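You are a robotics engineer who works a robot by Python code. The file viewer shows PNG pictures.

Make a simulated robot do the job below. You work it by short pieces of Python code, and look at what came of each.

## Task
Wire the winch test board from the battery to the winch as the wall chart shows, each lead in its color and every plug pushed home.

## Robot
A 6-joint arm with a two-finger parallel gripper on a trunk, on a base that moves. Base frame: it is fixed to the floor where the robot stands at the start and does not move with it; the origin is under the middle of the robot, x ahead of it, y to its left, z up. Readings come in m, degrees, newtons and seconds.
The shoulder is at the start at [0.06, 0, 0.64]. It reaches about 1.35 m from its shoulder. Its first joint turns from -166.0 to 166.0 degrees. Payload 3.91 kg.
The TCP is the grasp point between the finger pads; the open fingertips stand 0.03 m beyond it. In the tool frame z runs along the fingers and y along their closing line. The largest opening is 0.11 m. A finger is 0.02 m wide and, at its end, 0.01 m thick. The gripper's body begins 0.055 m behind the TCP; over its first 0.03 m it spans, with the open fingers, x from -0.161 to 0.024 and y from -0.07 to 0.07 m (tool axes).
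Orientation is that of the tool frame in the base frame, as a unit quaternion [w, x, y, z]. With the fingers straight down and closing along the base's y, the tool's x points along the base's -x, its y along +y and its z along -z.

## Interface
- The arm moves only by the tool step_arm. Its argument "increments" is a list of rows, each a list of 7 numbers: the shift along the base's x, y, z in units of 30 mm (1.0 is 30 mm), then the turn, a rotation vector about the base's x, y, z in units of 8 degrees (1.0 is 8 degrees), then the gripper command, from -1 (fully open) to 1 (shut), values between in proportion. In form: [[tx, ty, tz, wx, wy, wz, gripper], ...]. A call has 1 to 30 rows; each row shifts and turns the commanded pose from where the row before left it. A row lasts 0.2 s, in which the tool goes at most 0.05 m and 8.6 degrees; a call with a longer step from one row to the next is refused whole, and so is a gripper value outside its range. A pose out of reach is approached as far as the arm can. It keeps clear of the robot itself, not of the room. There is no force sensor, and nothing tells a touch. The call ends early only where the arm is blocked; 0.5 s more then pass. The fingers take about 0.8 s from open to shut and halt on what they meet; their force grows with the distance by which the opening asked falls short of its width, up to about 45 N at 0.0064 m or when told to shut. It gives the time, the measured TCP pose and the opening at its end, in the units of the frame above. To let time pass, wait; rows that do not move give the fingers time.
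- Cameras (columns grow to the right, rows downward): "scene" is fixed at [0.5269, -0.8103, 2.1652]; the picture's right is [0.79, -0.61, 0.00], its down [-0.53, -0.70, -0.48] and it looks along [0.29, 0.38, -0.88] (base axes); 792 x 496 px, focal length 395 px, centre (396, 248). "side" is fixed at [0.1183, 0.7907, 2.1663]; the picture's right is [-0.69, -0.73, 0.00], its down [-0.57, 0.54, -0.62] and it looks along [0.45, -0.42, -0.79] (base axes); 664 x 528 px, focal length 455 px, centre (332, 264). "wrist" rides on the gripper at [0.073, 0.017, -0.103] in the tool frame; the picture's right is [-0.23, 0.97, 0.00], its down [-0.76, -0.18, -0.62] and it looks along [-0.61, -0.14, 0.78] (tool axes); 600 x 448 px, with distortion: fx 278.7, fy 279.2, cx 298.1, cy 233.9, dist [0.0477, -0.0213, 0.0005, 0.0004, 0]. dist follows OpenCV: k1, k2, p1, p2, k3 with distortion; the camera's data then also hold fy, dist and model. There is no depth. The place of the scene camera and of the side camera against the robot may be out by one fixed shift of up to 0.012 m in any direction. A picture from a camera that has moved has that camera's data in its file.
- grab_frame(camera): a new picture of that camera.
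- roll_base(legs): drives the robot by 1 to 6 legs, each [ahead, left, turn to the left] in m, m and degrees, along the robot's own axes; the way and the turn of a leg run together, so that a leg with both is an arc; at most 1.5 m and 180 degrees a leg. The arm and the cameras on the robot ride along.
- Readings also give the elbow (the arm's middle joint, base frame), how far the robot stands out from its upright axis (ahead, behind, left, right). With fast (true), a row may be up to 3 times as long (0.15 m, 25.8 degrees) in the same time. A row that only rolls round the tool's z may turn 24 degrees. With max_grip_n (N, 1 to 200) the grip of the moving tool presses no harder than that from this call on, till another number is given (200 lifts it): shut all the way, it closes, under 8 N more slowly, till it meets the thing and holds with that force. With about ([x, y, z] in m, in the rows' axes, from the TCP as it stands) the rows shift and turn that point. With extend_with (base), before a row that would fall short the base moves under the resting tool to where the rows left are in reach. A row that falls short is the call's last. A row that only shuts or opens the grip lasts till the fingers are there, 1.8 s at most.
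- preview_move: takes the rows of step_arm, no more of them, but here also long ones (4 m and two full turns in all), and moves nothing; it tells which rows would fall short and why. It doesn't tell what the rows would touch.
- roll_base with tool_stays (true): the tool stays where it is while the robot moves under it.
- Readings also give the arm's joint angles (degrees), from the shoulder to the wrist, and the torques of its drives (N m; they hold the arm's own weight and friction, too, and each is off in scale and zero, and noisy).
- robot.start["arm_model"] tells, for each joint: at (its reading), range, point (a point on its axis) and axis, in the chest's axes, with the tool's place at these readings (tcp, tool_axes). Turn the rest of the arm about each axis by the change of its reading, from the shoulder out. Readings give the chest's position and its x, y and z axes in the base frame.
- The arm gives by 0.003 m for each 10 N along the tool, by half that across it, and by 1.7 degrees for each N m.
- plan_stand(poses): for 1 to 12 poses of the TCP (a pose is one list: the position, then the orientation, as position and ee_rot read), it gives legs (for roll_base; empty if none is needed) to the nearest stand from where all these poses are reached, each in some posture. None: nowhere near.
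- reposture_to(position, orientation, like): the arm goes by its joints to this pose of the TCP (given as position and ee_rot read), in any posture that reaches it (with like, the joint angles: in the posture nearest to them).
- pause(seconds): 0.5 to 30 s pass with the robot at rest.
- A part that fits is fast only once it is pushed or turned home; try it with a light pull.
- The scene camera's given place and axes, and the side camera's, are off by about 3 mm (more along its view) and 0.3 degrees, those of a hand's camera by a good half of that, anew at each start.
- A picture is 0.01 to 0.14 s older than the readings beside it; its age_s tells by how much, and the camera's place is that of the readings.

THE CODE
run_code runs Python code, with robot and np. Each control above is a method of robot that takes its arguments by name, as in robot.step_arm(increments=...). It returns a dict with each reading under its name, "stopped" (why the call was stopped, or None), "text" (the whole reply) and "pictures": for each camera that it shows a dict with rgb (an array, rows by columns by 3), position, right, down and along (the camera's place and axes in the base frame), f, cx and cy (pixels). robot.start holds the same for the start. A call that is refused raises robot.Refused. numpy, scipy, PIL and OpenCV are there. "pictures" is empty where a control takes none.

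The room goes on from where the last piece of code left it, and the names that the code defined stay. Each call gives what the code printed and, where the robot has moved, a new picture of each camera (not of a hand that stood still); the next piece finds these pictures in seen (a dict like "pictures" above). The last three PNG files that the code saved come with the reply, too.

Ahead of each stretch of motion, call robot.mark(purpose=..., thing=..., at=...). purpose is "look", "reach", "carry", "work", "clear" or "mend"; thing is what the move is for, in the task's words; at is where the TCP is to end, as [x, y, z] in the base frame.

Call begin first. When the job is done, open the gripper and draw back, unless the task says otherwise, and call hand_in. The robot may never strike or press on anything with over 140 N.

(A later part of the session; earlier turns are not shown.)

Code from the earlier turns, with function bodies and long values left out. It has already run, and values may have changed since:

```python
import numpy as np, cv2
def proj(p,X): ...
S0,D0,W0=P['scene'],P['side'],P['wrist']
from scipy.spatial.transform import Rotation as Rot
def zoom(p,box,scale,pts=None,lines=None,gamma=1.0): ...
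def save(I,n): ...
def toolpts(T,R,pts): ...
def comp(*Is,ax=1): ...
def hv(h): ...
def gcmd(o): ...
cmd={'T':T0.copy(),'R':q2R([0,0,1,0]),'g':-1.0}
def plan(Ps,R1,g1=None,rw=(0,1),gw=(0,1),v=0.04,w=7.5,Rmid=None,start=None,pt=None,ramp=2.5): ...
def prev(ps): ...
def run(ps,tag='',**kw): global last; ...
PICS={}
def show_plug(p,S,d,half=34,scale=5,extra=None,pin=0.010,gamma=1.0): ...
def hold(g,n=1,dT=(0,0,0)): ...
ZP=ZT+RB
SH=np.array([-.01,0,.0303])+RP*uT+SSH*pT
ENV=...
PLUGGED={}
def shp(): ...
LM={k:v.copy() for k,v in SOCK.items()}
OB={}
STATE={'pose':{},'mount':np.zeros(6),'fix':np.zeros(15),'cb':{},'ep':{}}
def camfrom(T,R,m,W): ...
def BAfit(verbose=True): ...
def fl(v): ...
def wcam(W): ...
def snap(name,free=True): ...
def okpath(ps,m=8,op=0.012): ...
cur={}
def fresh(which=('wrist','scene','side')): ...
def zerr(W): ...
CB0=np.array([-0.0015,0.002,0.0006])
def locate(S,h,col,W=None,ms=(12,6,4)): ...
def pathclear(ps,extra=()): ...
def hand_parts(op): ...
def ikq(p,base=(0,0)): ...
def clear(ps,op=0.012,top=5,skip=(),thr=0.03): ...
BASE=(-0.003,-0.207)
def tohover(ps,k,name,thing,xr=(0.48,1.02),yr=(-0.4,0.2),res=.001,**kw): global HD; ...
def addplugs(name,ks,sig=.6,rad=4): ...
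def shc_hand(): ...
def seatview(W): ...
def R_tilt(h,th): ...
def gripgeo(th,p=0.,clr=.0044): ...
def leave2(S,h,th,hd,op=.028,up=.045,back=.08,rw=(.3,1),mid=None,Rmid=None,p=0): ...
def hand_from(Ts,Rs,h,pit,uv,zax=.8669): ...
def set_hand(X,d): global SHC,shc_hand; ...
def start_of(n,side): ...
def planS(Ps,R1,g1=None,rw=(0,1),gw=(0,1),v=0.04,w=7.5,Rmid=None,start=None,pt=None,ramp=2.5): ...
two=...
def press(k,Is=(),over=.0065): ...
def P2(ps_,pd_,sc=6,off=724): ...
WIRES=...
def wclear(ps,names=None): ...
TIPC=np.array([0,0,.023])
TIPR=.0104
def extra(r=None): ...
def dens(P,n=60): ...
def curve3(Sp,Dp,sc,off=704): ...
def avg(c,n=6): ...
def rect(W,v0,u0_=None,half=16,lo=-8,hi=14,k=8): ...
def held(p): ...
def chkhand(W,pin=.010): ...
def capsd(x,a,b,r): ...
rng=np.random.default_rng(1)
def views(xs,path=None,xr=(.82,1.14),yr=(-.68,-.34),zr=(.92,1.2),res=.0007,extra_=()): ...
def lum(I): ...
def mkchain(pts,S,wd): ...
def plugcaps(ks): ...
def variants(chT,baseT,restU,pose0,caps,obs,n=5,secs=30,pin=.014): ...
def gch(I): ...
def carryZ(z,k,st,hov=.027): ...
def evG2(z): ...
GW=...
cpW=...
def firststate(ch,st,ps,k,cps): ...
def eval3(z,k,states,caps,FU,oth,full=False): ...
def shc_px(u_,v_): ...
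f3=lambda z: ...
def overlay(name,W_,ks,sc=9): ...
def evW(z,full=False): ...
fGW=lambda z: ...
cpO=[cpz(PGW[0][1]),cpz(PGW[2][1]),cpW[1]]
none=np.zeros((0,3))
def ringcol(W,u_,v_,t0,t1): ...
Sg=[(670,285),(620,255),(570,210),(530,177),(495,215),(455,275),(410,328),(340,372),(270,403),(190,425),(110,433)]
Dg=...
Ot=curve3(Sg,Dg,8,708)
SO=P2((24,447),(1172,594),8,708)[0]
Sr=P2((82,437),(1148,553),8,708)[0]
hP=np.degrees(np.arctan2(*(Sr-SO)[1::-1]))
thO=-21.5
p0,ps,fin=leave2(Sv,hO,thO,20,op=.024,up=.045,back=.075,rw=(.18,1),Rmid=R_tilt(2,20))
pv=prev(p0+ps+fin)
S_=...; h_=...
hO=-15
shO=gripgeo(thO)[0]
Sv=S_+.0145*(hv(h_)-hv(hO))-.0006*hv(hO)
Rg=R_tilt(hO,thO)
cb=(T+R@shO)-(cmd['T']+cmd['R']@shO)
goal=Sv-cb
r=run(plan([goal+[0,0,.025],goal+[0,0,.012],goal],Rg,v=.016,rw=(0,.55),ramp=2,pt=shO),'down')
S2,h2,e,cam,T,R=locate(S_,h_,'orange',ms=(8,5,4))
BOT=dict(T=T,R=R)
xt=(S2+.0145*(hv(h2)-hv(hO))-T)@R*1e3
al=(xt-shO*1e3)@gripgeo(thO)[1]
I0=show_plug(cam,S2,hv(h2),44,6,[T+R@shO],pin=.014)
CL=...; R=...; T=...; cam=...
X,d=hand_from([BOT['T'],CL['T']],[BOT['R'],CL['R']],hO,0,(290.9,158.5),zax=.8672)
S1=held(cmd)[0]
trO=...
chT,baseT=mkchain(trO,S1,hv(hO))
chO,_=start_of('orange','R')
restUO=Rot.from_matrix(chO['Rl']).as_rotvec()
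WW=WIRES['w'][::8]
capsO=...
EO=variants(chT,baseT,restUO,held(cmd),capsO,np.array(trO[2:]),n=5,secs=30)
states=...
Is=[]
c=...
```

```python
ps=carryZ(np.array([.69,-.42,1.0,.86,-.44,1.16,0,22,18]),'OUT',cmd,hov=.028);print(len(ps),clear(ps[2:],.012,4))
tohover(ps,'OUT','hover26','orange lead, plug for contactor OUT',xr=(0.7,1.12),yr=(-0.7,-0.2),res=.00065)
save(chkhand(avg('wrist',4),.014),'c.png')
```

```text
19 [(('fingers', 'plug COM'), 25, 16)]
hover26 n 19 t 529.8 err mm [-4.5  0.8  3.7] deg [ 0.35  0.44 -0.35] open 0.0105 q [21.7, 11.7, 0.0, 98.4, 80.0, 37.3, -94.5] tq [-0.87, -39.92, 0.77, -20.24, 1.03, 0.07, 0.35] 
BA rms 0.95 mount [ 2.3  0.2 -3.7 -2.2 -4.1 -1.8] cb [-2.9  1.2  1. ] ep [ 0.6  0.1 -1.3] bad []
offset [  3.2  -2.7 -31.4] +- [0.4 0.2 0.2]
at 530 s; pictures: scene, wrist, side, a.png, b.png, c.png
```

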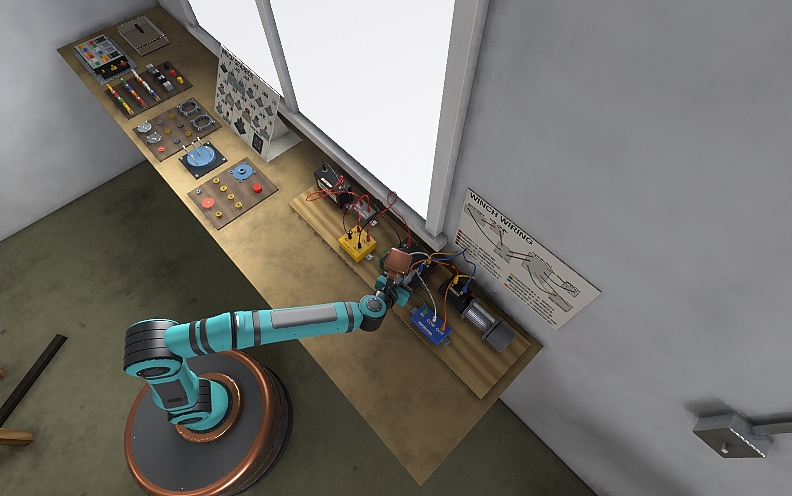

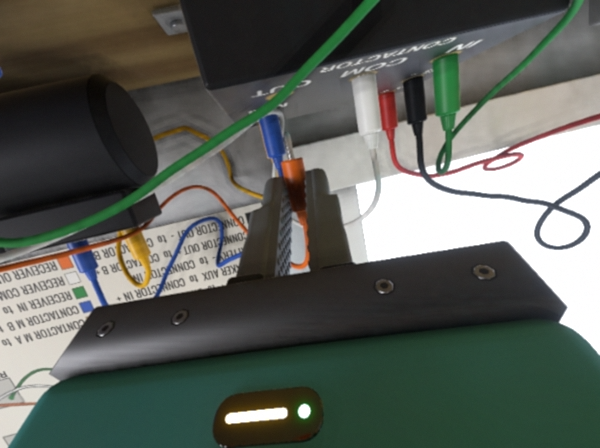

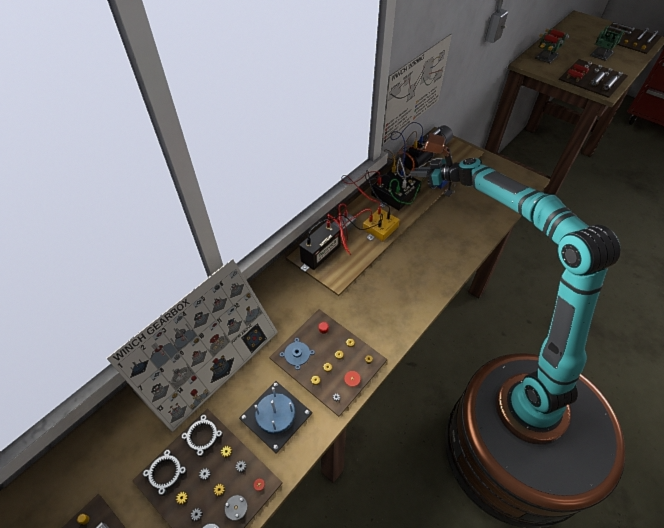

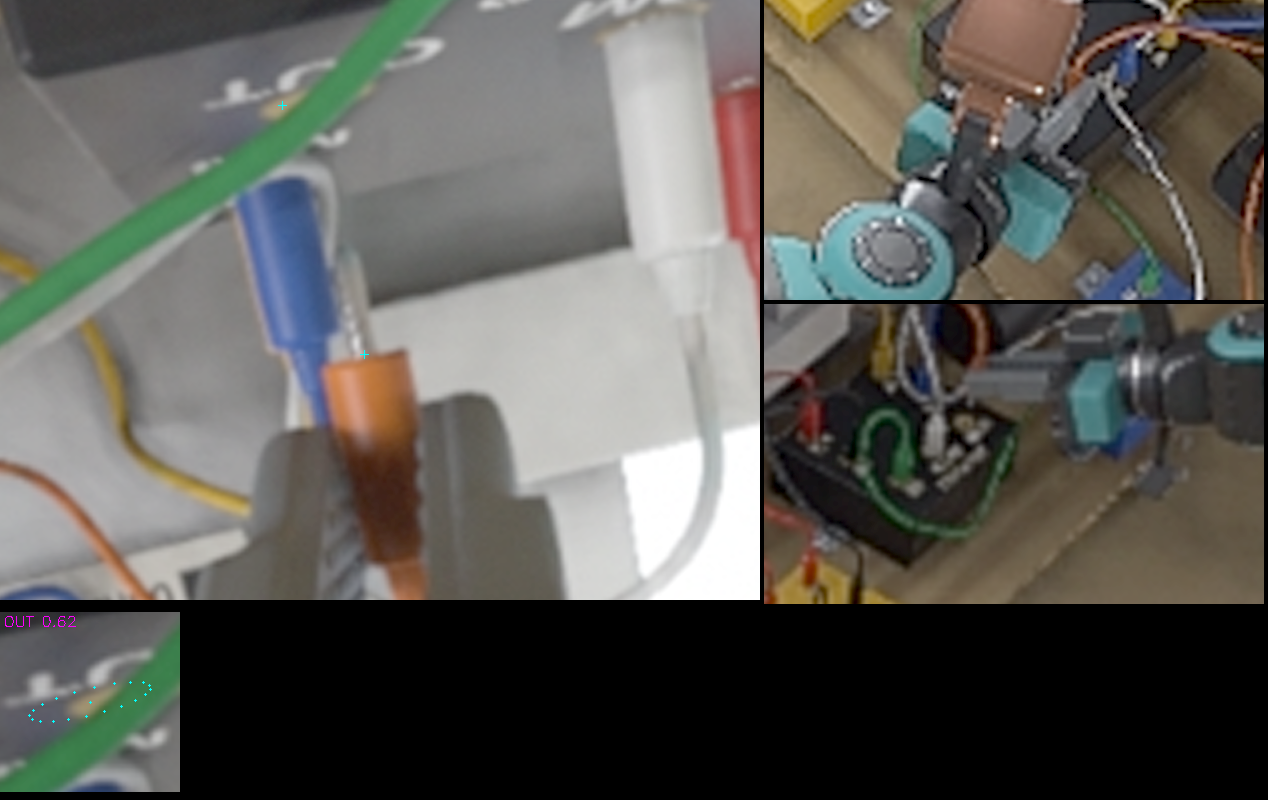

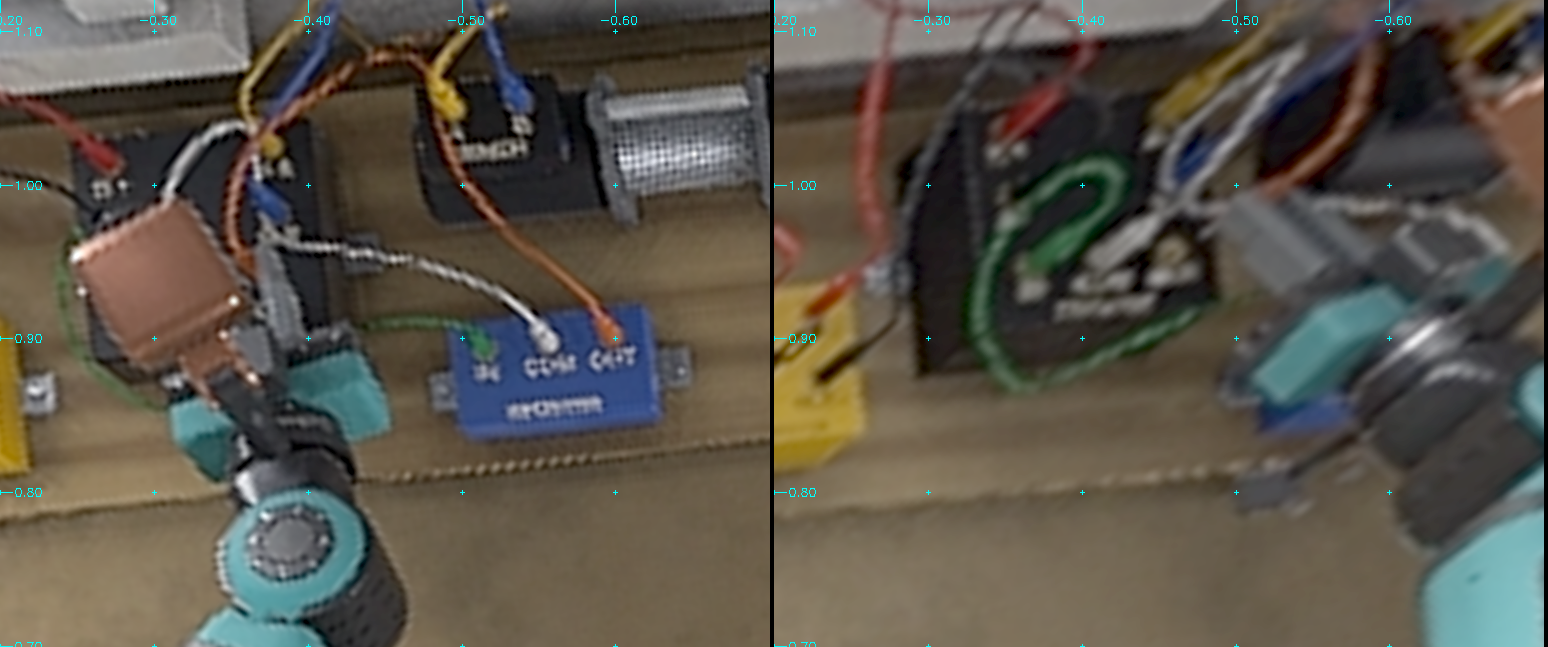

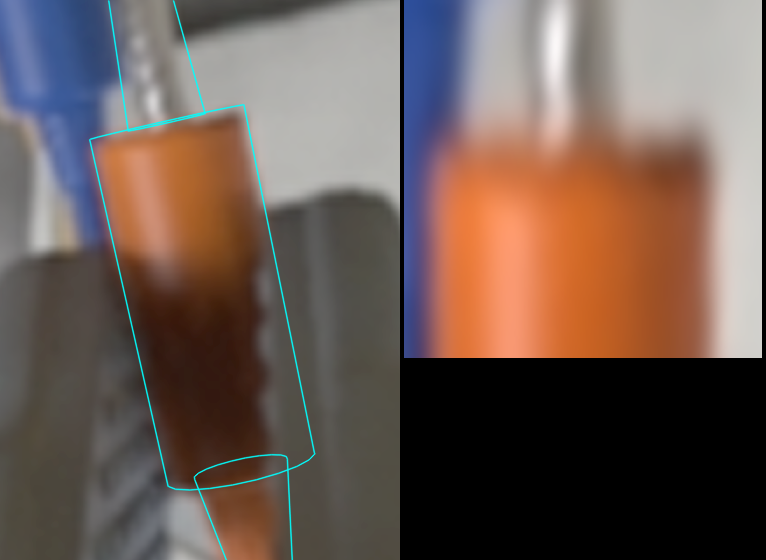

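```python
OB[('hover26','OUT')]=(np.array([279.2,95.1]),.35);OFFS=BAfit();I1=addplugs('hover26',['COM','IN','B-','B+'],rad=1);OFFS=BAfit();W=avg('wrist',8)
hd=18;d,sg=OFFS('hover26','OUT',shc_hand());print((d*1e3).round(1),(sg*1e3).round(1),'along/side',(d@hv(hd)*1e3).round(2),(d@hv(hd+90)*1e3).round(2))
o=overlay('hover26',W,['COM','IN','OUT'],8);A=np.clip(rect(W,158.8,u0_=290.95,half=15,lo=-32,hi=20,k=8),0,255).astype(np.uint8)
save(comp(comp(*o,A,lum(A)),I1,ax=0),'a.png')
g=rect(W,158.8,u0_=290.95,half=15,lo=-8,hi=8,k=2)@[.299,.587,.114];print(g[::2,::2].round().astype(int)[5:13,1:29])
```

```text
BA rms 0.89 mount [ 2.2  0.2 -3.7 -2.1 -4.1 -1.8] cb [-2.9  1.1  1.1] ep [ 0.6  0.1 -1.3] bad []
hover26 COM 1.82 [ 0.2 -0.1]
hover26 IN 1.36 [-0.3  0.6]
hover26 B- 2.06 [0.1 0.3]
hover26 B+ 1.83 [-0.1 -0.5]
BA rms 0.89 mount [ 2.2  0.2 -3.7 -2.1 -4.2 -1.9] cb [-2.9  1.1  1.1] ep [ 0.6  0.1 -1.3] bad []
[  3.    1.7 -31.1] [0.4 0.2 0.1] along/side 3.41 0.69
[[ 63  55  55  52  52  71 106 129 134 132 120 117 164 174 105  80  94 113 135 140 138 138 139 139 139 140 142 143]
 [ 65  57  55  50  53  75 111 132 135 135 126 115 151 157 103  83  93 111 133 142 140 140 140 139 139 140 142 144]
 [ 66  57  53  48  54  79 115 131 133 134 127 110 136 152 115  87  91 106 128 139 139 140 137 133 136 141 144 145]
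 [ 66  56  53  54  64  82 107 117 115 115 113 110 133 134 102  82  82  90 107 112 108 108 104  99 108 130 144 148]
 [ 68  57  56  69  84  89  97 101  98  97  97  98 104  97  84  79  75  72  75  75  67  63  61  60  77 114 143 151]
 [ 68  58  61  81  98 100 102 106 106 104 101  97  93  89  86  84  81  76  72  68  62  57  58  60  75 112 146 155]
 [ 69  60  63  85 103 107 110 117 123 124 118 109 102  98  93  90  87  84  79  75  70  68  68  69  81 119 152 157]
 [ 70  61  61  81 102 107 110 118 127 132 128 116 106  99  95  91  88  85  81  76  71  69  70  71  85 123 153 157]]
at 530 s; pictures: a.png
```

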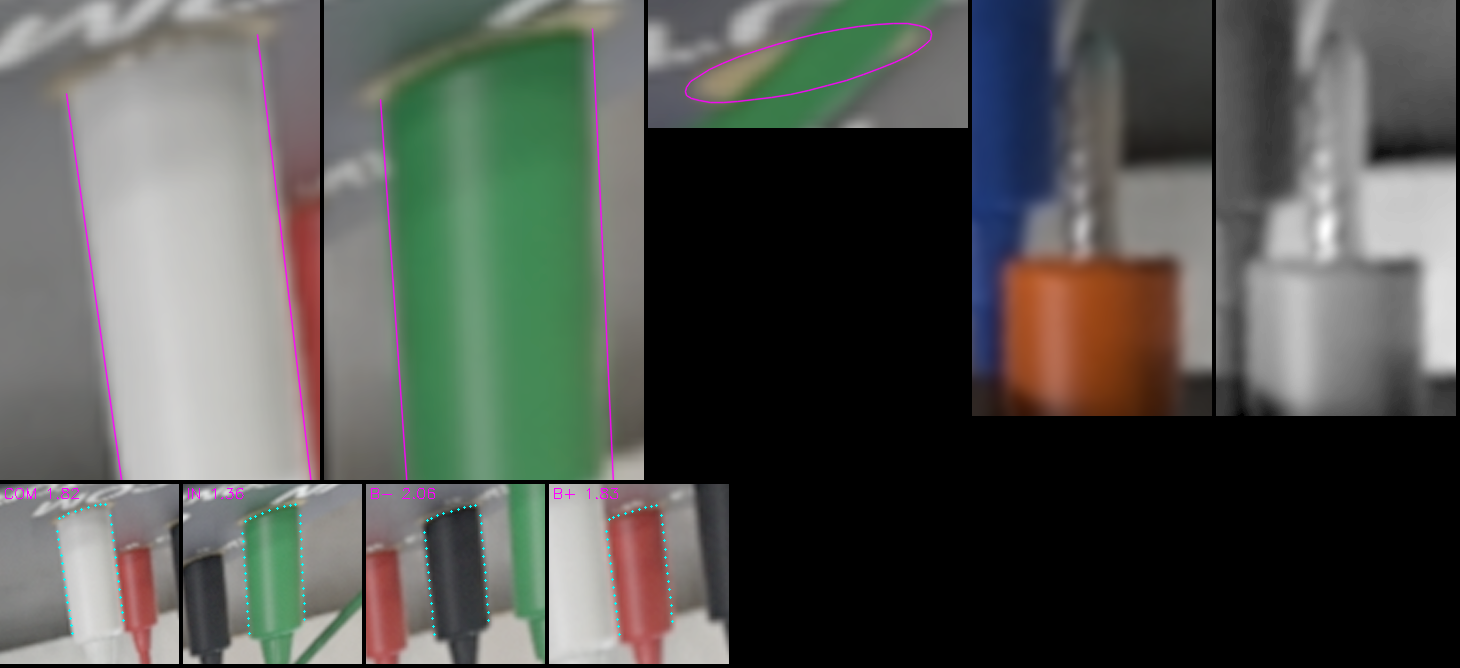

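```python
T,R=PICS['hover26']['tool'];b_free=(T+R@SH-shp())[2];seat=shp()+d+.0002*hv(hd);pin=.0142;HANDV=156.8
robot.mark(purpose='work',thing='push home orange plug in contactor OUT',at=fl(cmd['T']+d))
r=run(plan([seat+[0,0,pin+.008],seat+[0,0,pin+.005],seat+[0,0,pin+.0028]],cmd['R'],v=.006,ramp=1.5),'near');W=snap('near26');W=avg('wrist',6)
I1=addplugs('near26',['COM','IN','B-','B+'],rad=2);OFFS=BAfit()
d3,sg=OFFS('near26','OUT',shc_hand());print('hole minus shoulder: along',(d3@hv(hd)*1e3).round(2),'side',(d3@hv(hd+90)*1e3).round(2),'z',(d3[2]*1e3).round(1),(sg*1e3).round(1))
A=np.clip(rect(W,158.8,u0_=290.95,half=30,lo=-44,hi=10,k=10),0,255).astype(np.uint8);save(comp(comp(A,lum(A)),comp(I1,*overlay('near26',W,['OUT'],12)),ax=0),'a.png')
```

```text
near n 4 t 531.0 err mm [-3.7 -0.2  1.6] deg [ 0.45  0.45 -0.28] open 0.0105 q [21.4, 12.4, 0.0, 99.2, 81.9, 36.8, -96.7] tq [-1.0, -40.15, 1.03, -19.86, 0.97, 0.0, 0.29] 
near26 COM 1.58 [-1.  -0.7]
near26 IN 1.48 [-1.6  0.6]
near26 B- 2.13 [-1.1  0.6]
near26 B+ 1.88 [-1.1  0.2]
BA rms 0.89 mount [ 2.2  0.2 -3.7 -2.1 -4.1 -1.9] cb [-3.   1.1  1.1] ep [ 0.6  0.1 -1.3] bad []
hole minus shoulder: along -0.73 side -0.59 z -15.8 [0.4 0.2 0.1]
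at 531 s; pictures: scene, wrist, side, a.png
```

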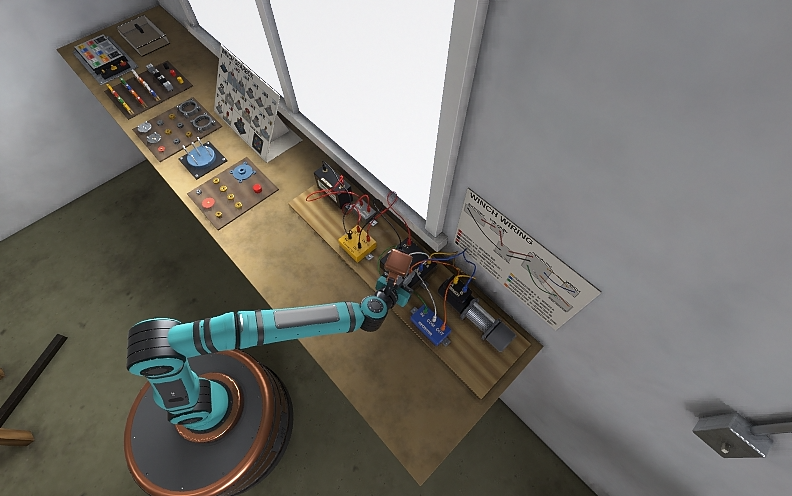

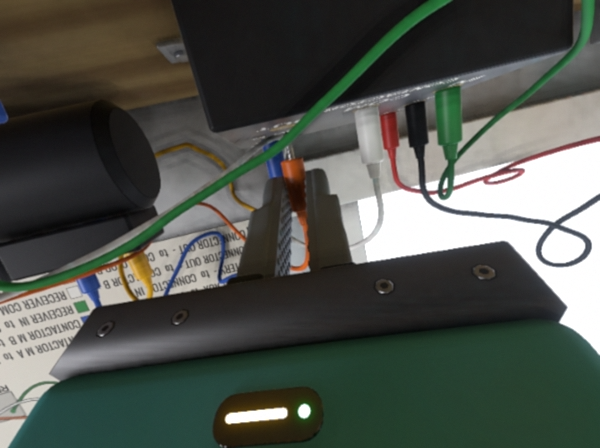

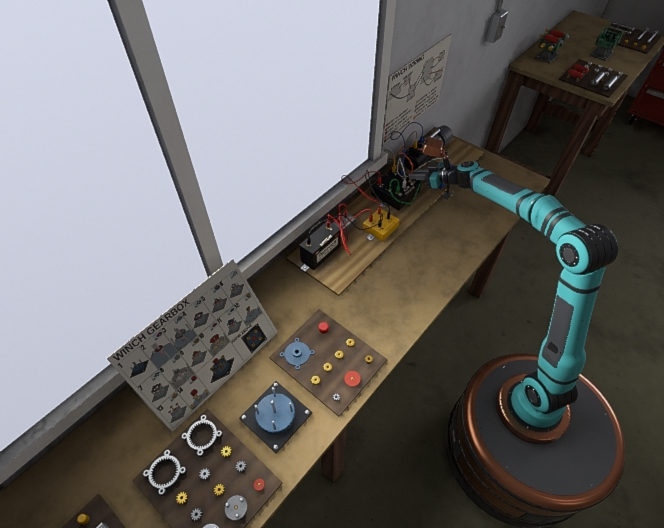

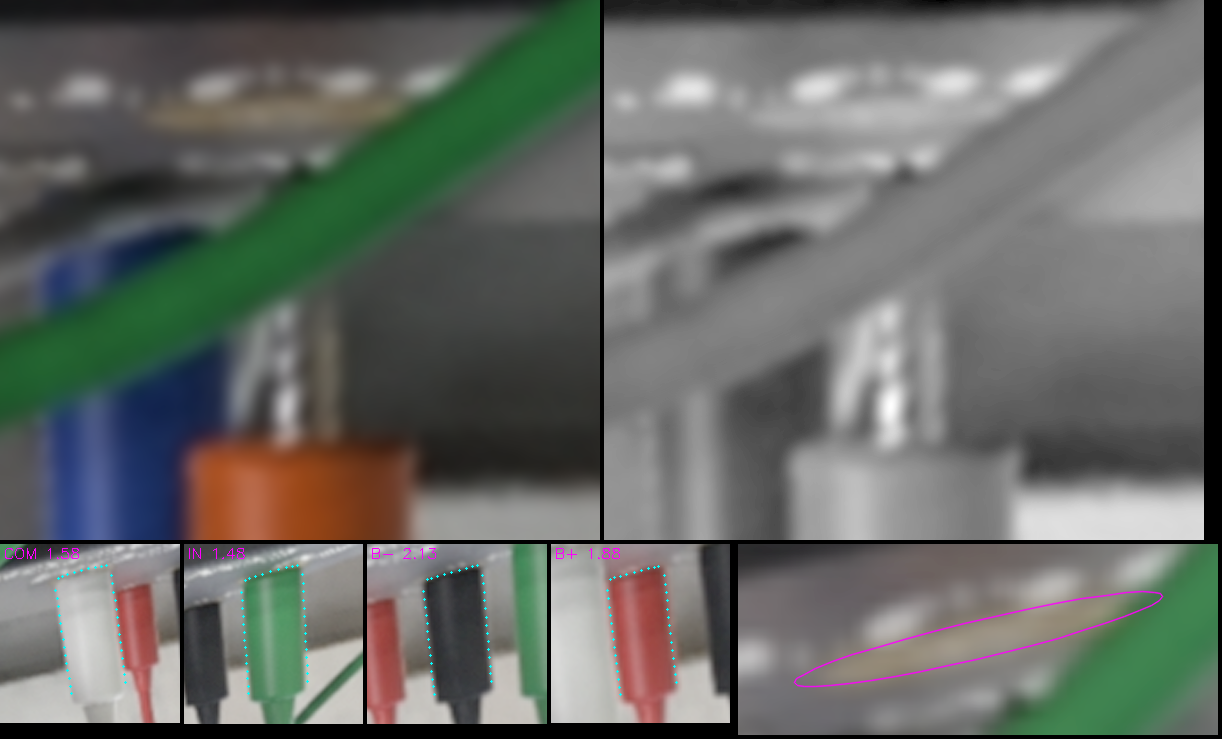

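```python
seat=seat-.0007*hv(hd+90)-.0003*hv(hd)
p1=plan([seat+[0,0,pin+.0012]],cmd['R'],v=.004,ramp=.5)[-1:];p2=plan([seat+[0,0,pin-.0085]],cmd['R'],v=.005,ramp=1,start=p1[-1])
r=run(p1+p2,'half');fresh(['wrist']);Wa=cur['wrist'];lag=(zerr(Wa)[2]-b_free)*1e3;print('lag',lag.round(1),extra())
if r['stopped'] or lag>5.0: save(seatview(Wa),'a.png');print('NOT ENTERED?')
else: print(press('OUT',[seatview(Wa)],.0085),extra())
```

```text
half n 4 t 532.1 err mm [-6.3  1.6  2.9] deg [ 0.57  0.31 -0.22] open 0.0105 q [21.6, 12.7, 0.0, 100.0, 83.3, 37.0, -98.5] tq [-0.72, -34.14, 0.91, -17.2, 0.49, -0.58, 0.34] 
lag 0.2 (array([6.36, 2.83]), -0.72)
home n 5 t 533.1 err mm [-6.6 -0.3 11.9] deg [ 0.7  -0.34 -0.06] open 0.0105 q [21.6, 13.0, 0.0, 100.6, 85.5, 37.1, -100.9] tq [-1.1, -18.35, 1.1, -6.37, -1.52, -1.51, 0.36] 
gap -0.1
pull n 4 t 534.0 err mm [-5.8  0.5  0.9] deg [ 0.37  1.12 -0.12] open 0.0105 q [21.5, 12.9, 0.0, 100.0, 82.6, 37.0, -98.0] tq [-1.48, -39.41, 0.75, -22.64, 1.68, -0.83, 0.2] 
gap in pull -0.7
True (array([ 1.26, -2.62]), -1.48)
at 534 s; pictures: scene, wrist, side, a.png
```

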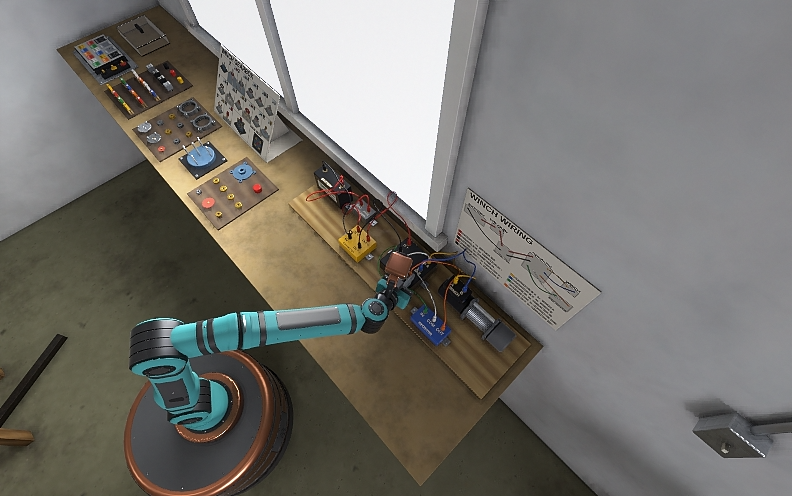

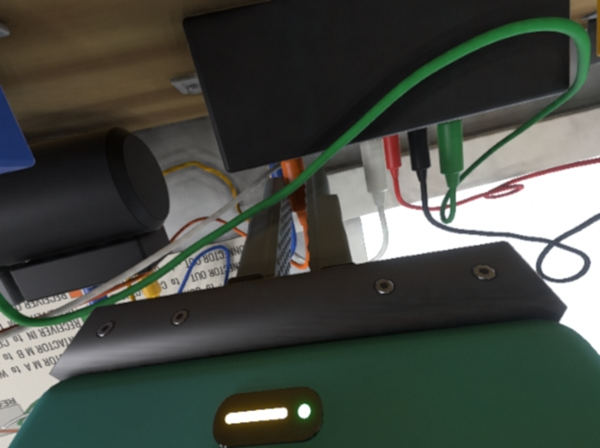

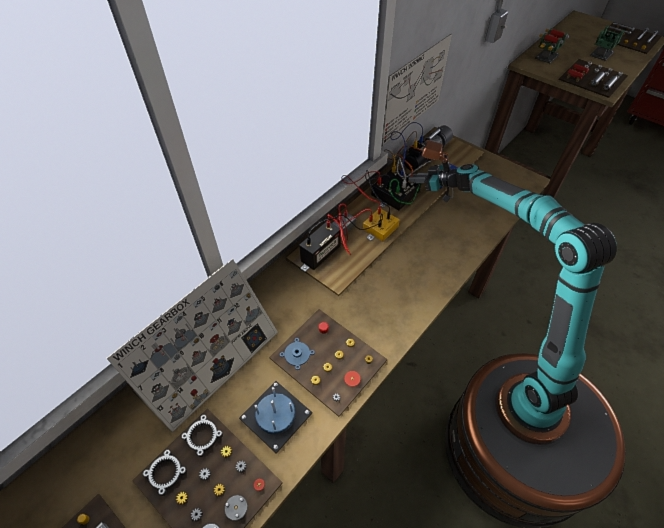

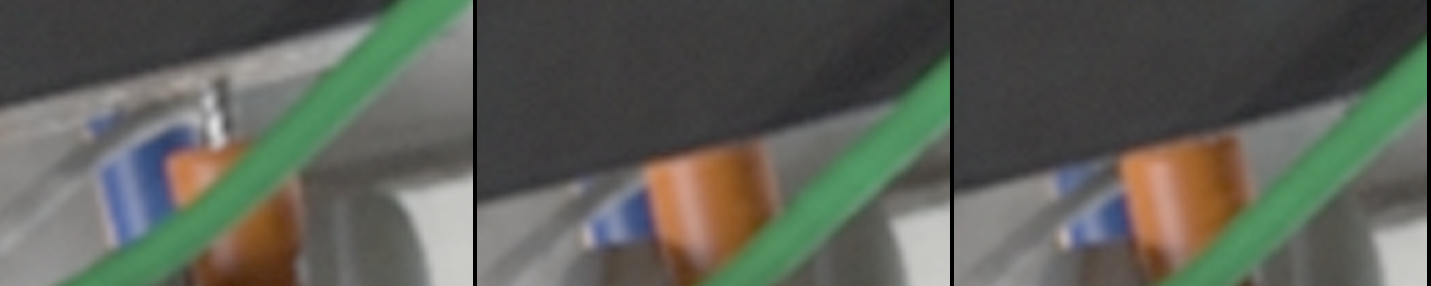

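```python
print({k:LM[k].round(3).tolist() for k in PLUGGED},len(PLUGGED))
print({k:np.round(ENV[k],3).tolist() for k in ('battery','breaker','connector')})
cur['scene']=avg('scene',6);cur['side']=avg('side',6);bx=two(np.array([.90,-.03,.98]),50,8)
print({n:(WIRES[n].min(0).round(2).tolist(),WIRES[n].max(0).round(2).tolist()) for n in ('l5','l3','r1')})
```

```text
{'bat+': [0.931, 0.036, 0.968], 'brk bat': [0.96, -0.044, 0.911], 'in+': [0.882, -0.136, 0.913], 'brk aux': [0.964, -0.084, 0.911], 'in-': [0.841, -0.14, 0.913], 'bat-': [0.92, 0.14, 0.968], 'out+': [0.888, -0.189, 0.913], 'B+': [0.991, -0.297, 0.928], 'out-': [0.846, -0.193, 0.913], 'B-': [0.948, -0.301, 0.928], 'MA': [1.001, -0.396, 0.928], 'wA': [1.003, -0.522, 0.981], 'MB': [0.959, -0.401, 0.928], 'wB': [1.007, -0.561, 0.981], 'IN': [0.906, -0.312, 0.928], 'rIN': [0.881, -0.524, 0.908], 'rCOM': [0.885, -0.564, 0.908], 'COM': [0.91, -0.356, 0.928], 'rOUT': [0.889, -0.604, 0.908], 'OUT': [0.915, -0.399, 0.928]} 20
{'battery': [0.894, 0.955, -0.083, 0.069, 0.86, 0.968], 'breaker': [0.916, 0.969, -0.205, -0.118, 0.86, 0.912], 'connector': [0.787, 0.882, -0.305, -0.198, 0.86, 0.912]}
{'l5': ([0.84, -0.3, 0.95], [0.96, -0.16, 1.07]), 'l3': ([0.84, -0.15, 0.91], [0.92, 0.14, 1.03]), 'r1': ([0.82, -0.04, 0.9], [0.96, 0.05, 1.02])}
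at 534 s; pictures: a.png
```

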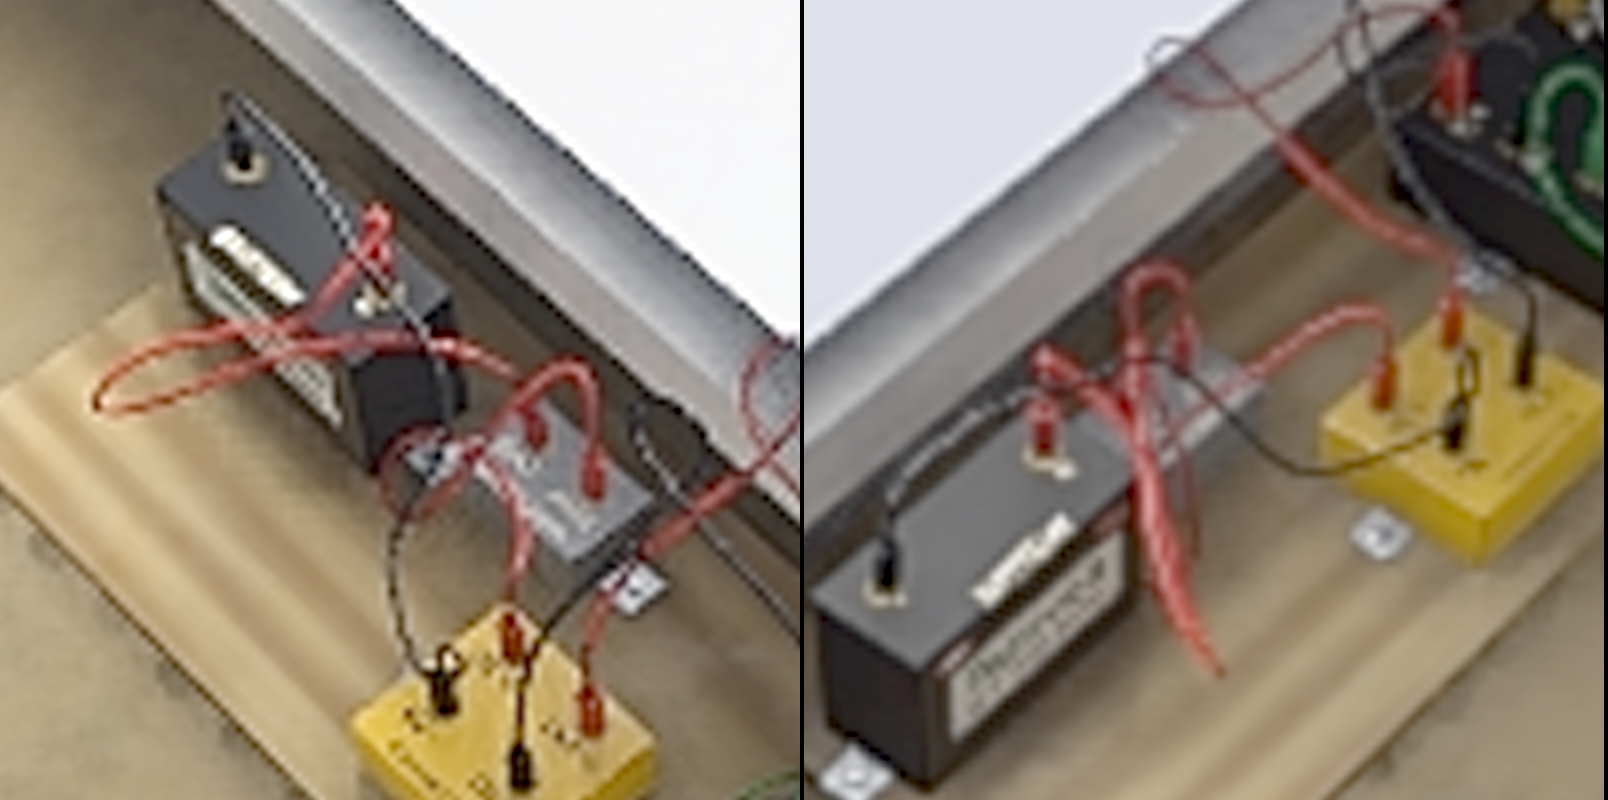

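```python
Sg=[(375,215),(320,300),(230,330),(140,355),(98,405),(160,400),(280,360),(360,345),(460,350),(520,385)]
Dg=[(1045,360),(1090,390),(1130,440),(1160,540),(1190,620),(1218,670),(1180,580),(1150,480),(1135,400),(1140,350)]
R1w=curve3(Sg,Dg,8,804);print(R1w.round(3).tolist())
L3w=curve3([(430,330),(450,420),(410,500),(392,570),(405,640),(440,670)],[(1000,410),(1080,375),(1150,355),(1200,400),(1260,450),(1320,470),(1400,450),(1450,420),(1470,360)],8,804);print(L3w.round(3).tolist())
obst=np.r_[WIRES['l3'],WIRES['l5'],WIRES['r1'],dens(R1w[:,:3],40),dens(L3w[:,:3],30)]
ks=['bat+','bat-','brk bat','brk aux','in+','in-','out-'];best=[];cH=camfrom(np.zeros(3),np.eye(3),STATE['mount'],W0)
HP=np.concatenate(list(hand_parts(.024).values()))
for _ in range(4000):
    c=rng.uniform([.62,-.2,.972],[.78,.1,1.01]);h=rng.uniform(-5,50);ph=rng.uniform(62,88);R=R_tilt(h,ph);T=c-R@cH['position'];cam=camfrom(T,R,STATE['mount'],W0)
    uv=proj(cam,[LM[k]+[0,0,z] for k in ks for z in(0,.027)]);vis=((uv[:,0]>15)&(uv[:,0]<585)&(uv[:,1]>8)&(uv[:,1]<np.where((uv[:,0]>225)&(uv[:,0]<365),160,235))).reshape(-1,2).all(1)
    if not vis[:4].all(): continue
    dmin=np.linalg.norm(toolpts(T,R,HP[::3])[:,None]-obst[None,::3],axis=2).min()
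    if dmin>.04: best.append((np.linalg.norm(uv[1]-uv[0])+2*vis.sum()-abs(c[2]-.985)*100-abs(c[1]+.15)*8,c,h,ph,vis,dmin,T,R))
best.sort(key=lambda b:-b[0])
for b in best[:5]: print(round(b[0],1),b[1].round(3),round(b[2]),round(b[3]),b[4].astype(int),round(b[5],3),np.round(ikq({'T':b[6],'R':b[7]},BASE)),clear([{'T':b[6],'R':b[7],'g':0}],.024,2))
g=gcmd(.024);p0=hold(g,1);a=shp();ps=plan([a-.03*hv(18)+[0,0,.012],a-.075*hv(18)+[0,0,.035]],cmd['R'],g,start=p0[-1],v=.03);print(len(ps),clear(ps,.024,3),wclear(ps,['g','w']))
robot.mark(purpose='clear',thing='orange plug in contactor OUT',at=fl(ps[-1]['T']));run(p0,'open');run(ps,'back');W=snap('back26');W=avg('wrist',6);cam=dict(PICS['back26']['cam'],rgb=W['rgb'])
uv=proj(cam,[LM[k] for k in('OUT','IN')]);save(zoom(cam,(uv[0,0]-40,uv[1,1]-25,uv[1,0]+40,uv[0,1]+55),6,gamma=.7),'a.png')
```

```text
[[0.934, 0.034, 1.025, 0.1], [0.894, 0.024, 1.003, 0.2], [0.855, 0.041, 0.995, 0.1], [0.817, 0.063, 0.983, 0.1], [0.792, 0.065, 0.963, 0.7], [0.817, 0.053, 0.958, 0.3], [0.87, 0.029, 0.972, 0.0], [0.901, 0.007, 0.981, 0.0], [0.936, -0.025, 0.984, 0.1], [0.964, -0.026, 0.935, 0.3]]
[[0.926, -0.017, 0.999, 0.0], [0.916, -0.041, 0.963, 0.2], [0.883, -0.054, 0.942, 0.0], [0.858, -0.075, 0.933, 0.2], [0.832, -0.132, 0.971, 0.0], [0.847, -0.129, 0.925, 0.0]]
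49.2 [ 0.711 -0.024  0.997] 5 72 [1 1 1 1 0 0 0] 0.049 [ 7. 11.  1.] []
49.1 [ 0.686 -0.028  0.986] 0 74 [1 1 1 1 1 0 0] 0.071 [ 5. 16.  1.] []
49.0 [ 0.735 -0.091  0.989] 15 69 [1 1 1 1 0 0 0] 0.05 [ 9. 10.  1.] []
49.0 [ 0.679 -0.014  0.991] -4 72 [1 1 1 1 1 1 0] 0.069 [ 5. 22.  1.] []
48.3 [0.701 0.086 0.994] 3 78 [1 1 1 1 0 0 0] 0.04 [ 9. 23.  1.] []
6 [(('fingers', 'plug OUT'), 3, 0), (('fingers', 'contactor'), 5, 0), (('fingers', 'plug COM'), 18, 0)] {'g': (28, 0)}
open n 1 t 534.9 err mm [-2.2  1.5  3.9] deg [ 0.35  0.28 -0.09] open 0.0246 q [21.5, 13.0, 0.0, 99.9, 83.7, 37.0, -99.1] tq [-0.31, -40.95, 1.0, -20.15, 0.97, 0.16, 0.27] 
back n 6 t 536.4 err mm [-2.1 -1.   1.2] deg [ 0.35  0.28 -0.09] open 0.0246 q [25.9, 7.0, 0.0, 104.0, 80.4, 41.3, -97.1] tq [-0.79, -33.87, 0.89, -19.82, 1.02, 0.06, 0.37]
at 536 s; pictures: scene, wrist, side, a.png
```

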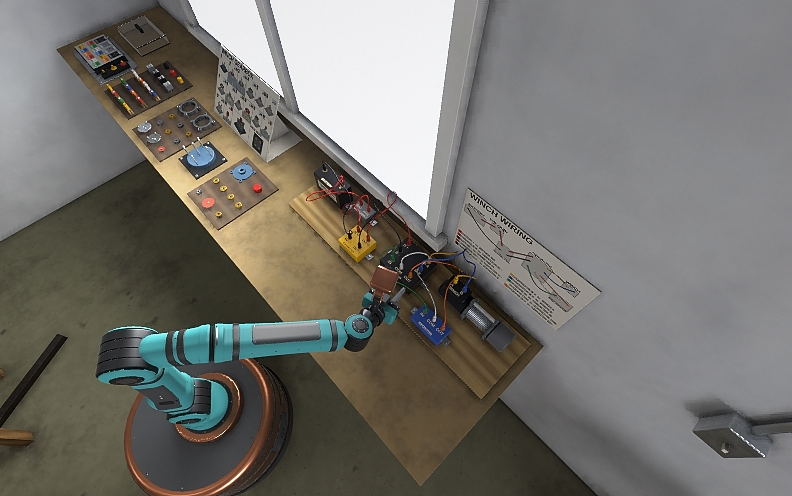

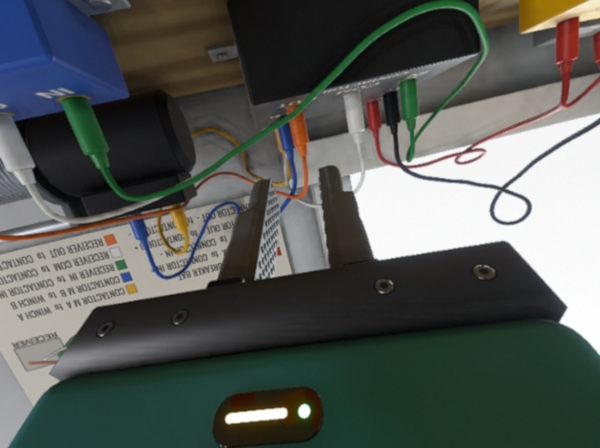

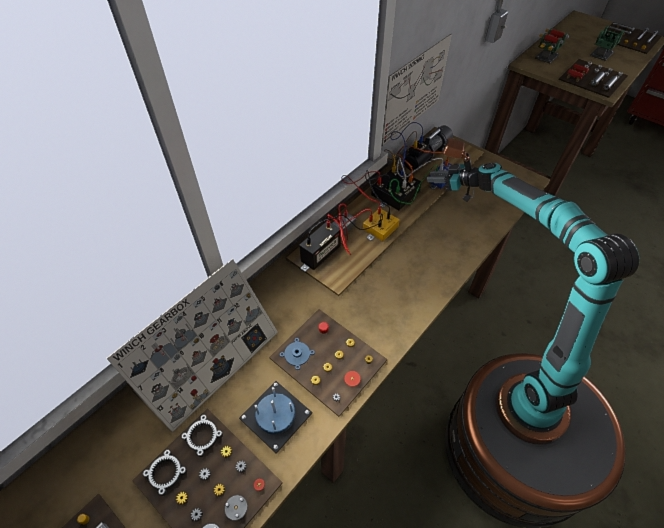

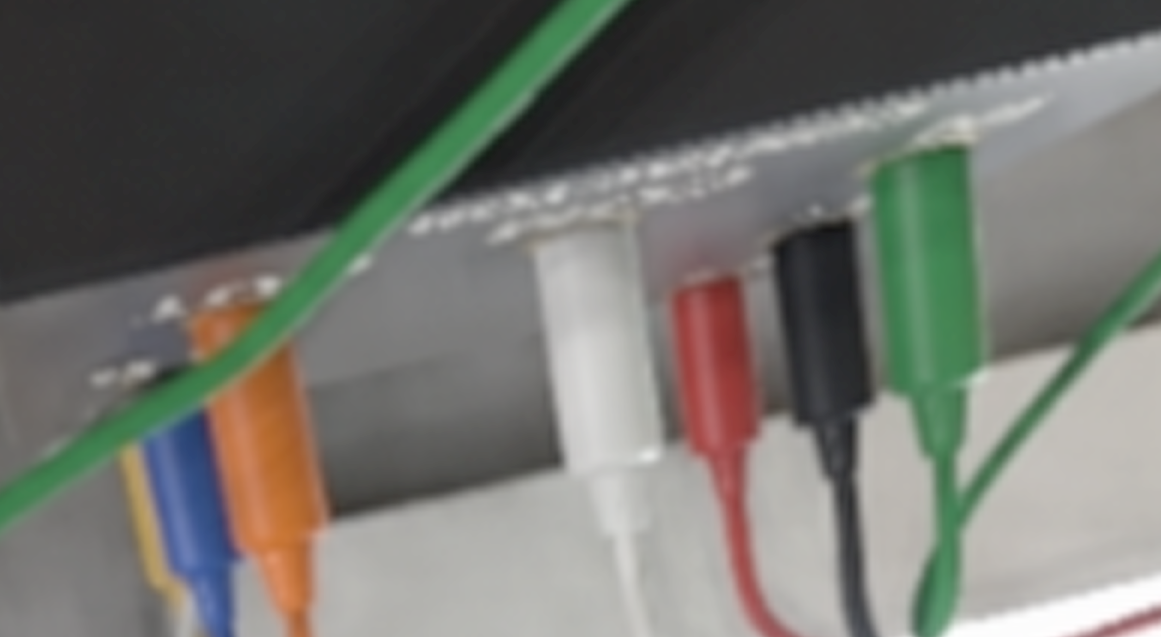

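```python
best=[]
for _ in range(9000):
    c=rng.uniform([.60,-.28,.975],[.78,.0,1.0]);h=rng.uniform(15,55);ph=rng.uniform(60,88);R=R_tilt(h,ph);T=c-R@cH['position'];cam=camfrom(T,R,STATE['mount'],W0)
    uv=proj(cam,[LM[k]+[0,0,z] for k in ks for z in(0,.027)]);vis=((uv[:,0]>15)&(uv[:,0]<585)&(uv[:,1]>8)&(uv[:,1]<np.where((uv[:,0]>225)&(uv[:,0]<365),160,235))).reshape(-1,2).all(1)
    if not vis[:4].all(): continue
    dmin=np.linalg.norm(toolpts(T,R,HP[::3])[:,None]-obst[None,::3],axis=2).min();Wc=T+R@[0,0,-.2];az=np.degrees(np.arctan2(Wc[1]+.207,Wc[0]))
    if dmin>.045 and h>az+20: best.append((np.linalg.norm(uv[1]-uv[0])+2*vis.sum()-abs(c[2]-.985)*100,c,h,ph,vis,dmin,T,R))
best.sort(key=lambda b:-b[0])
for b in best[:4]: print(round(b[0],1),b[1].round(3),round(b[2]),round(b[3]),b[4].astype(int),round(b[5],3),np.round(ikq({'T':b[6],'R':b[7]},BASE)),clear([{'T':b[6],'R':b[7],'g':0}],.024,2))
b=best[0];goal=b[6]+b[7]@SH-CB0;a=shp()
ps=planS([a+[-.07,0,.025],np.array([.73,-.28,1.0]),goal+[-.05,-.05,0],goal],b[7],v=.04,rw=(.1,.9))
allw=np.r_[obst,WIRES['g']];dm=[round(np.linalg.norm(toolpts(p['T']+CB0,p['R'],HP[::2])[:,None]-allw[None,::2],axis=2).min()*1e3) for p in ps];print(len(ps),dm,clear(ps,.024,3),[round(ikq(p,BASE)[1]) for p in ps])
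if min(dm)>25 and okpath(ps,15,.024):
    robot.mark(purpose='look',thing='battery, breaker and connector plugs',at=fl(b[6]));run(ps,'look');W=snap('look27');W=avg('wrist',10);cam=dict(PICS['look27']['cam'],rgb=W['rgb'])
    def tl(k,sc=8):
        u_,v_=proj(cam,LM[k]+[0,0,.012])[0];return zoom(cam,(u_-20,v_-28,u_+20,v_+30),sc,None,None,.6)[::-1,::-1]
    save(comp(comp(*[tl(k) for k in ks[:4]]),comp(*[tl(k) for k in ks[4:]+['out+']]),ax=0),'a.png')
```

```text
47.0 [ 0.743 -0.119  0.992] 25 70 [1 1 1 1 0 0 0] 0.046 [10. 21.  1.] []
46.7 [ 0.747 -0.119  0.996] 26 69 [1 1 1 1 0 0 0] 0.045 [10. 23.  1.] []
46.4 [ 0.728 -0.089  0.993] 39 74 [1 1 1 1 0 0 0] 0.045 [ 9. 33.  1.] []
46.2 [ 0.717 -0.08   0.993] 34 75 [1 1 1 1 0 0 0] 0.05 [ 7. 26.  1.] []
14 [52, 74, 105, 123, 124, 122, 96, 74, 46, 31, 29, 42, 44, 44] [] [42, 42, 42, 41, 39, 37, 34, 32, 30, 28, 25, 23, 22, 21]
look n 14 t 540.4 err mm [-5.   0.8  2.8] deg [ 0.12  0.44 -0.41] open 0.0246 q [-4.2, 4.3, 0.0, 103.8, 81.6, 20.0, -88.3] tq [-0.4, -31.42, 1.23, -19.89, 0.68, -0.14, 0.31]
at 540 s; pictures: scene, wrist, side, a.png
```

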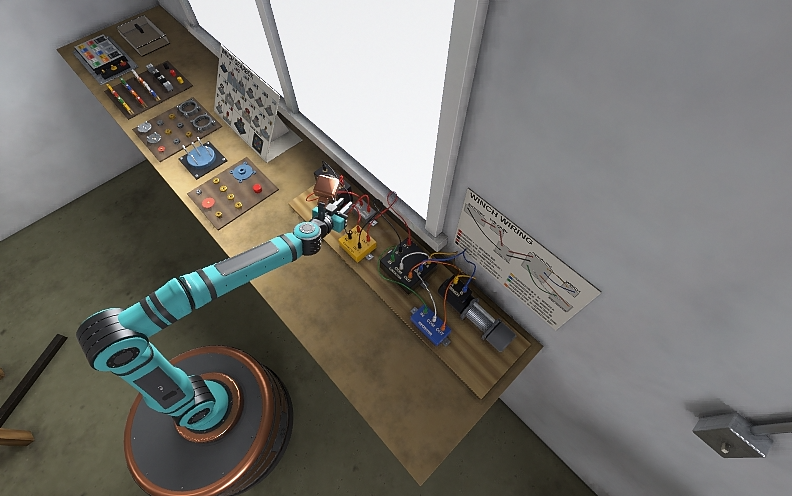

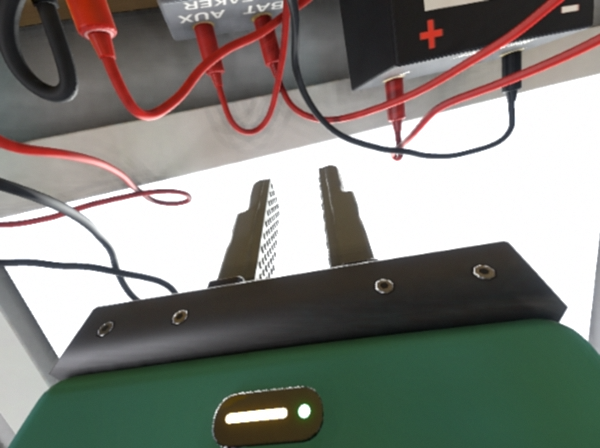

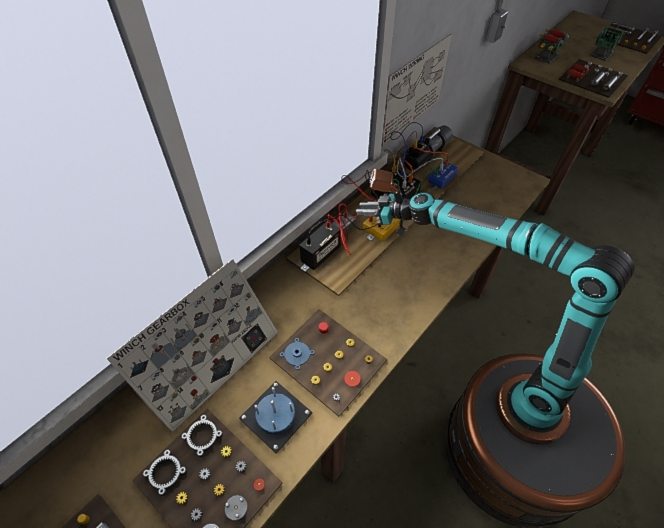

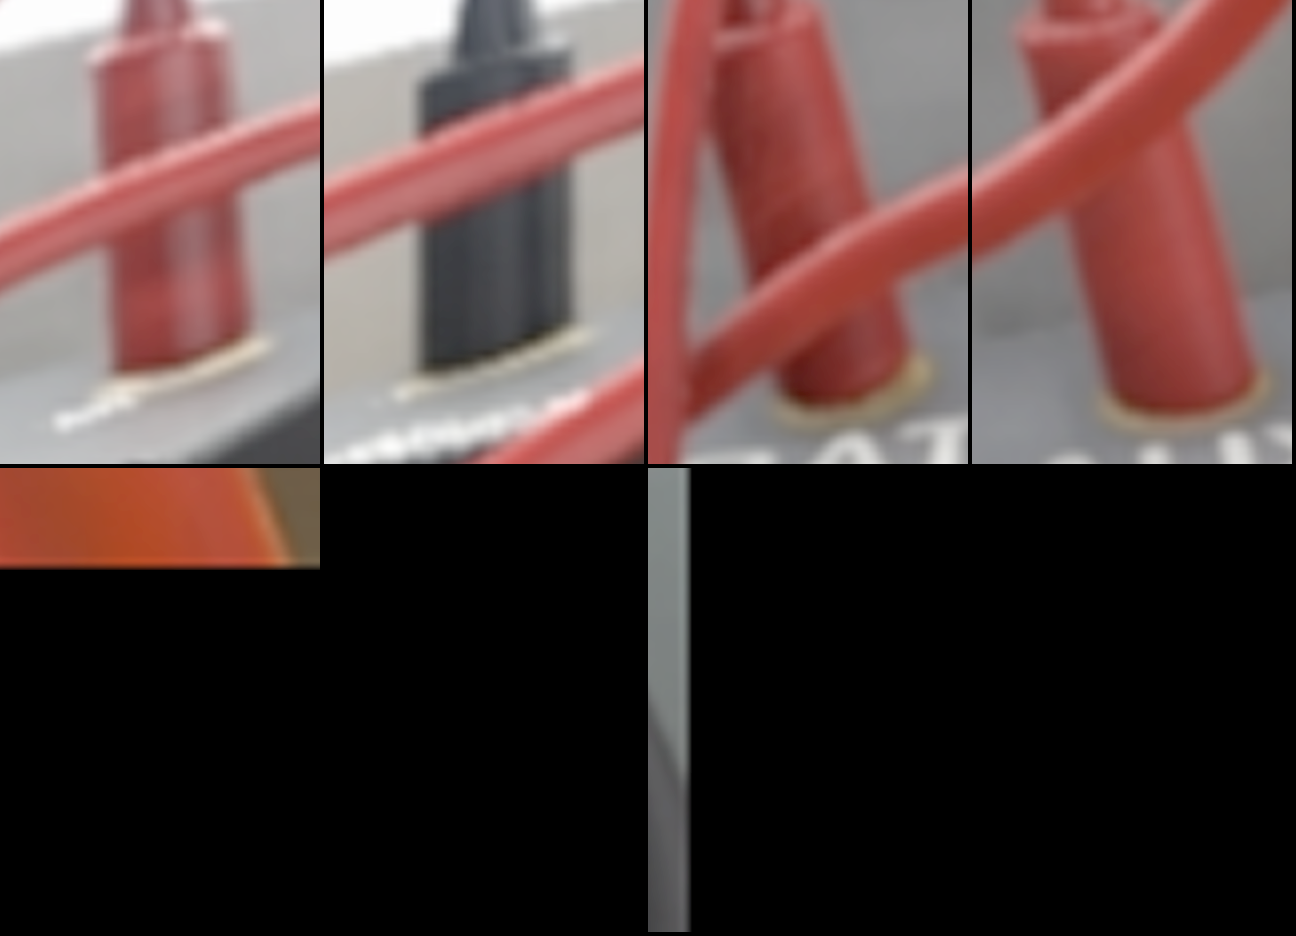

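```python
I1=addplugs('look27',['bat+','bat-','brk aux'],rad=3);BAfit();o=overlay('look27',W,['bat+','bat-','brk bat','brk aux'],7);save(comp(*o),'b.png')
R=R_tilt(24,66);T=np.array([.60,-.245,.972])-R@cH['position'];goal=T+R@SH-CB0;a=shp()
ps=planS([a+[-.08,-.02,.005],goal+[0,.02,.005],goal],R,g1=-1.0,gw=(.35,1),v=.035,rw=(.2,1))
dm=[round(np.linalg.norm(toolpts(p['T']+CB0,p['R'],np.concatenate(list(hand_parts(.024+.086*(ps[0]['g']-p['g'])/(ps[0]['g']+1)).values()))[::2])[:,None]-allw[None,::2],axis=2).min()*1e3) for p in ps];print(len(ps),dm,clear(ps[3:],.11,3),[np.round(ikq(p,BASE)).tolist() for p in ps[::3]+ps[-1:]])
if min(dm)>25 and okpath(ps,15,.024):
    robot.mark(purpose='clear',thing='winch test board',at=fl(T));run(ps,'away');W=snap('end28');W=avg('wrist',10);cam=dict(PICS['end28']['cam'],rgb=W['rgb'])
    save(comp(*[tl(k,8) for k in('in+','in-','out+','out-')]),'a.png')
```

```text
look27 bat+ 1.82 [-1.8  3.6]
look27 bat- 1.95 [-1.7  2.9]
look27 brk aux 1.6 [-0.9  3.1]
BA rms 0.9 mount [ 2.2  0.2 -3.7 -2.2 -4.  -1.7] cb [-3.1  1.1  1.2] ep [ 0.5  0.3 -1. ] bad []
9 [47, 49, 41, 36, 50, 57, 75, 89, 93] [] [[9.0, 21.0, 1.0], [3.0, 24.0, 1.0], [-2.0, 30.0, 1.0], [-2.0, 32.0, 1.0]]
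away n 9 t 543.0 err mm [-3.7  0.1  0.5] deg [ 0.25  0.49 -0.38] open 0.11 q [9.0, -7.5, 0.0, 118.2, 77.2, 31.0, -89.9] tq [-1.33, -19.9, 0.8, -20.15, 0.77, -0.19, 0.37]
at 543 s; pictures: scene, wrist, side, b.png, a.png
```

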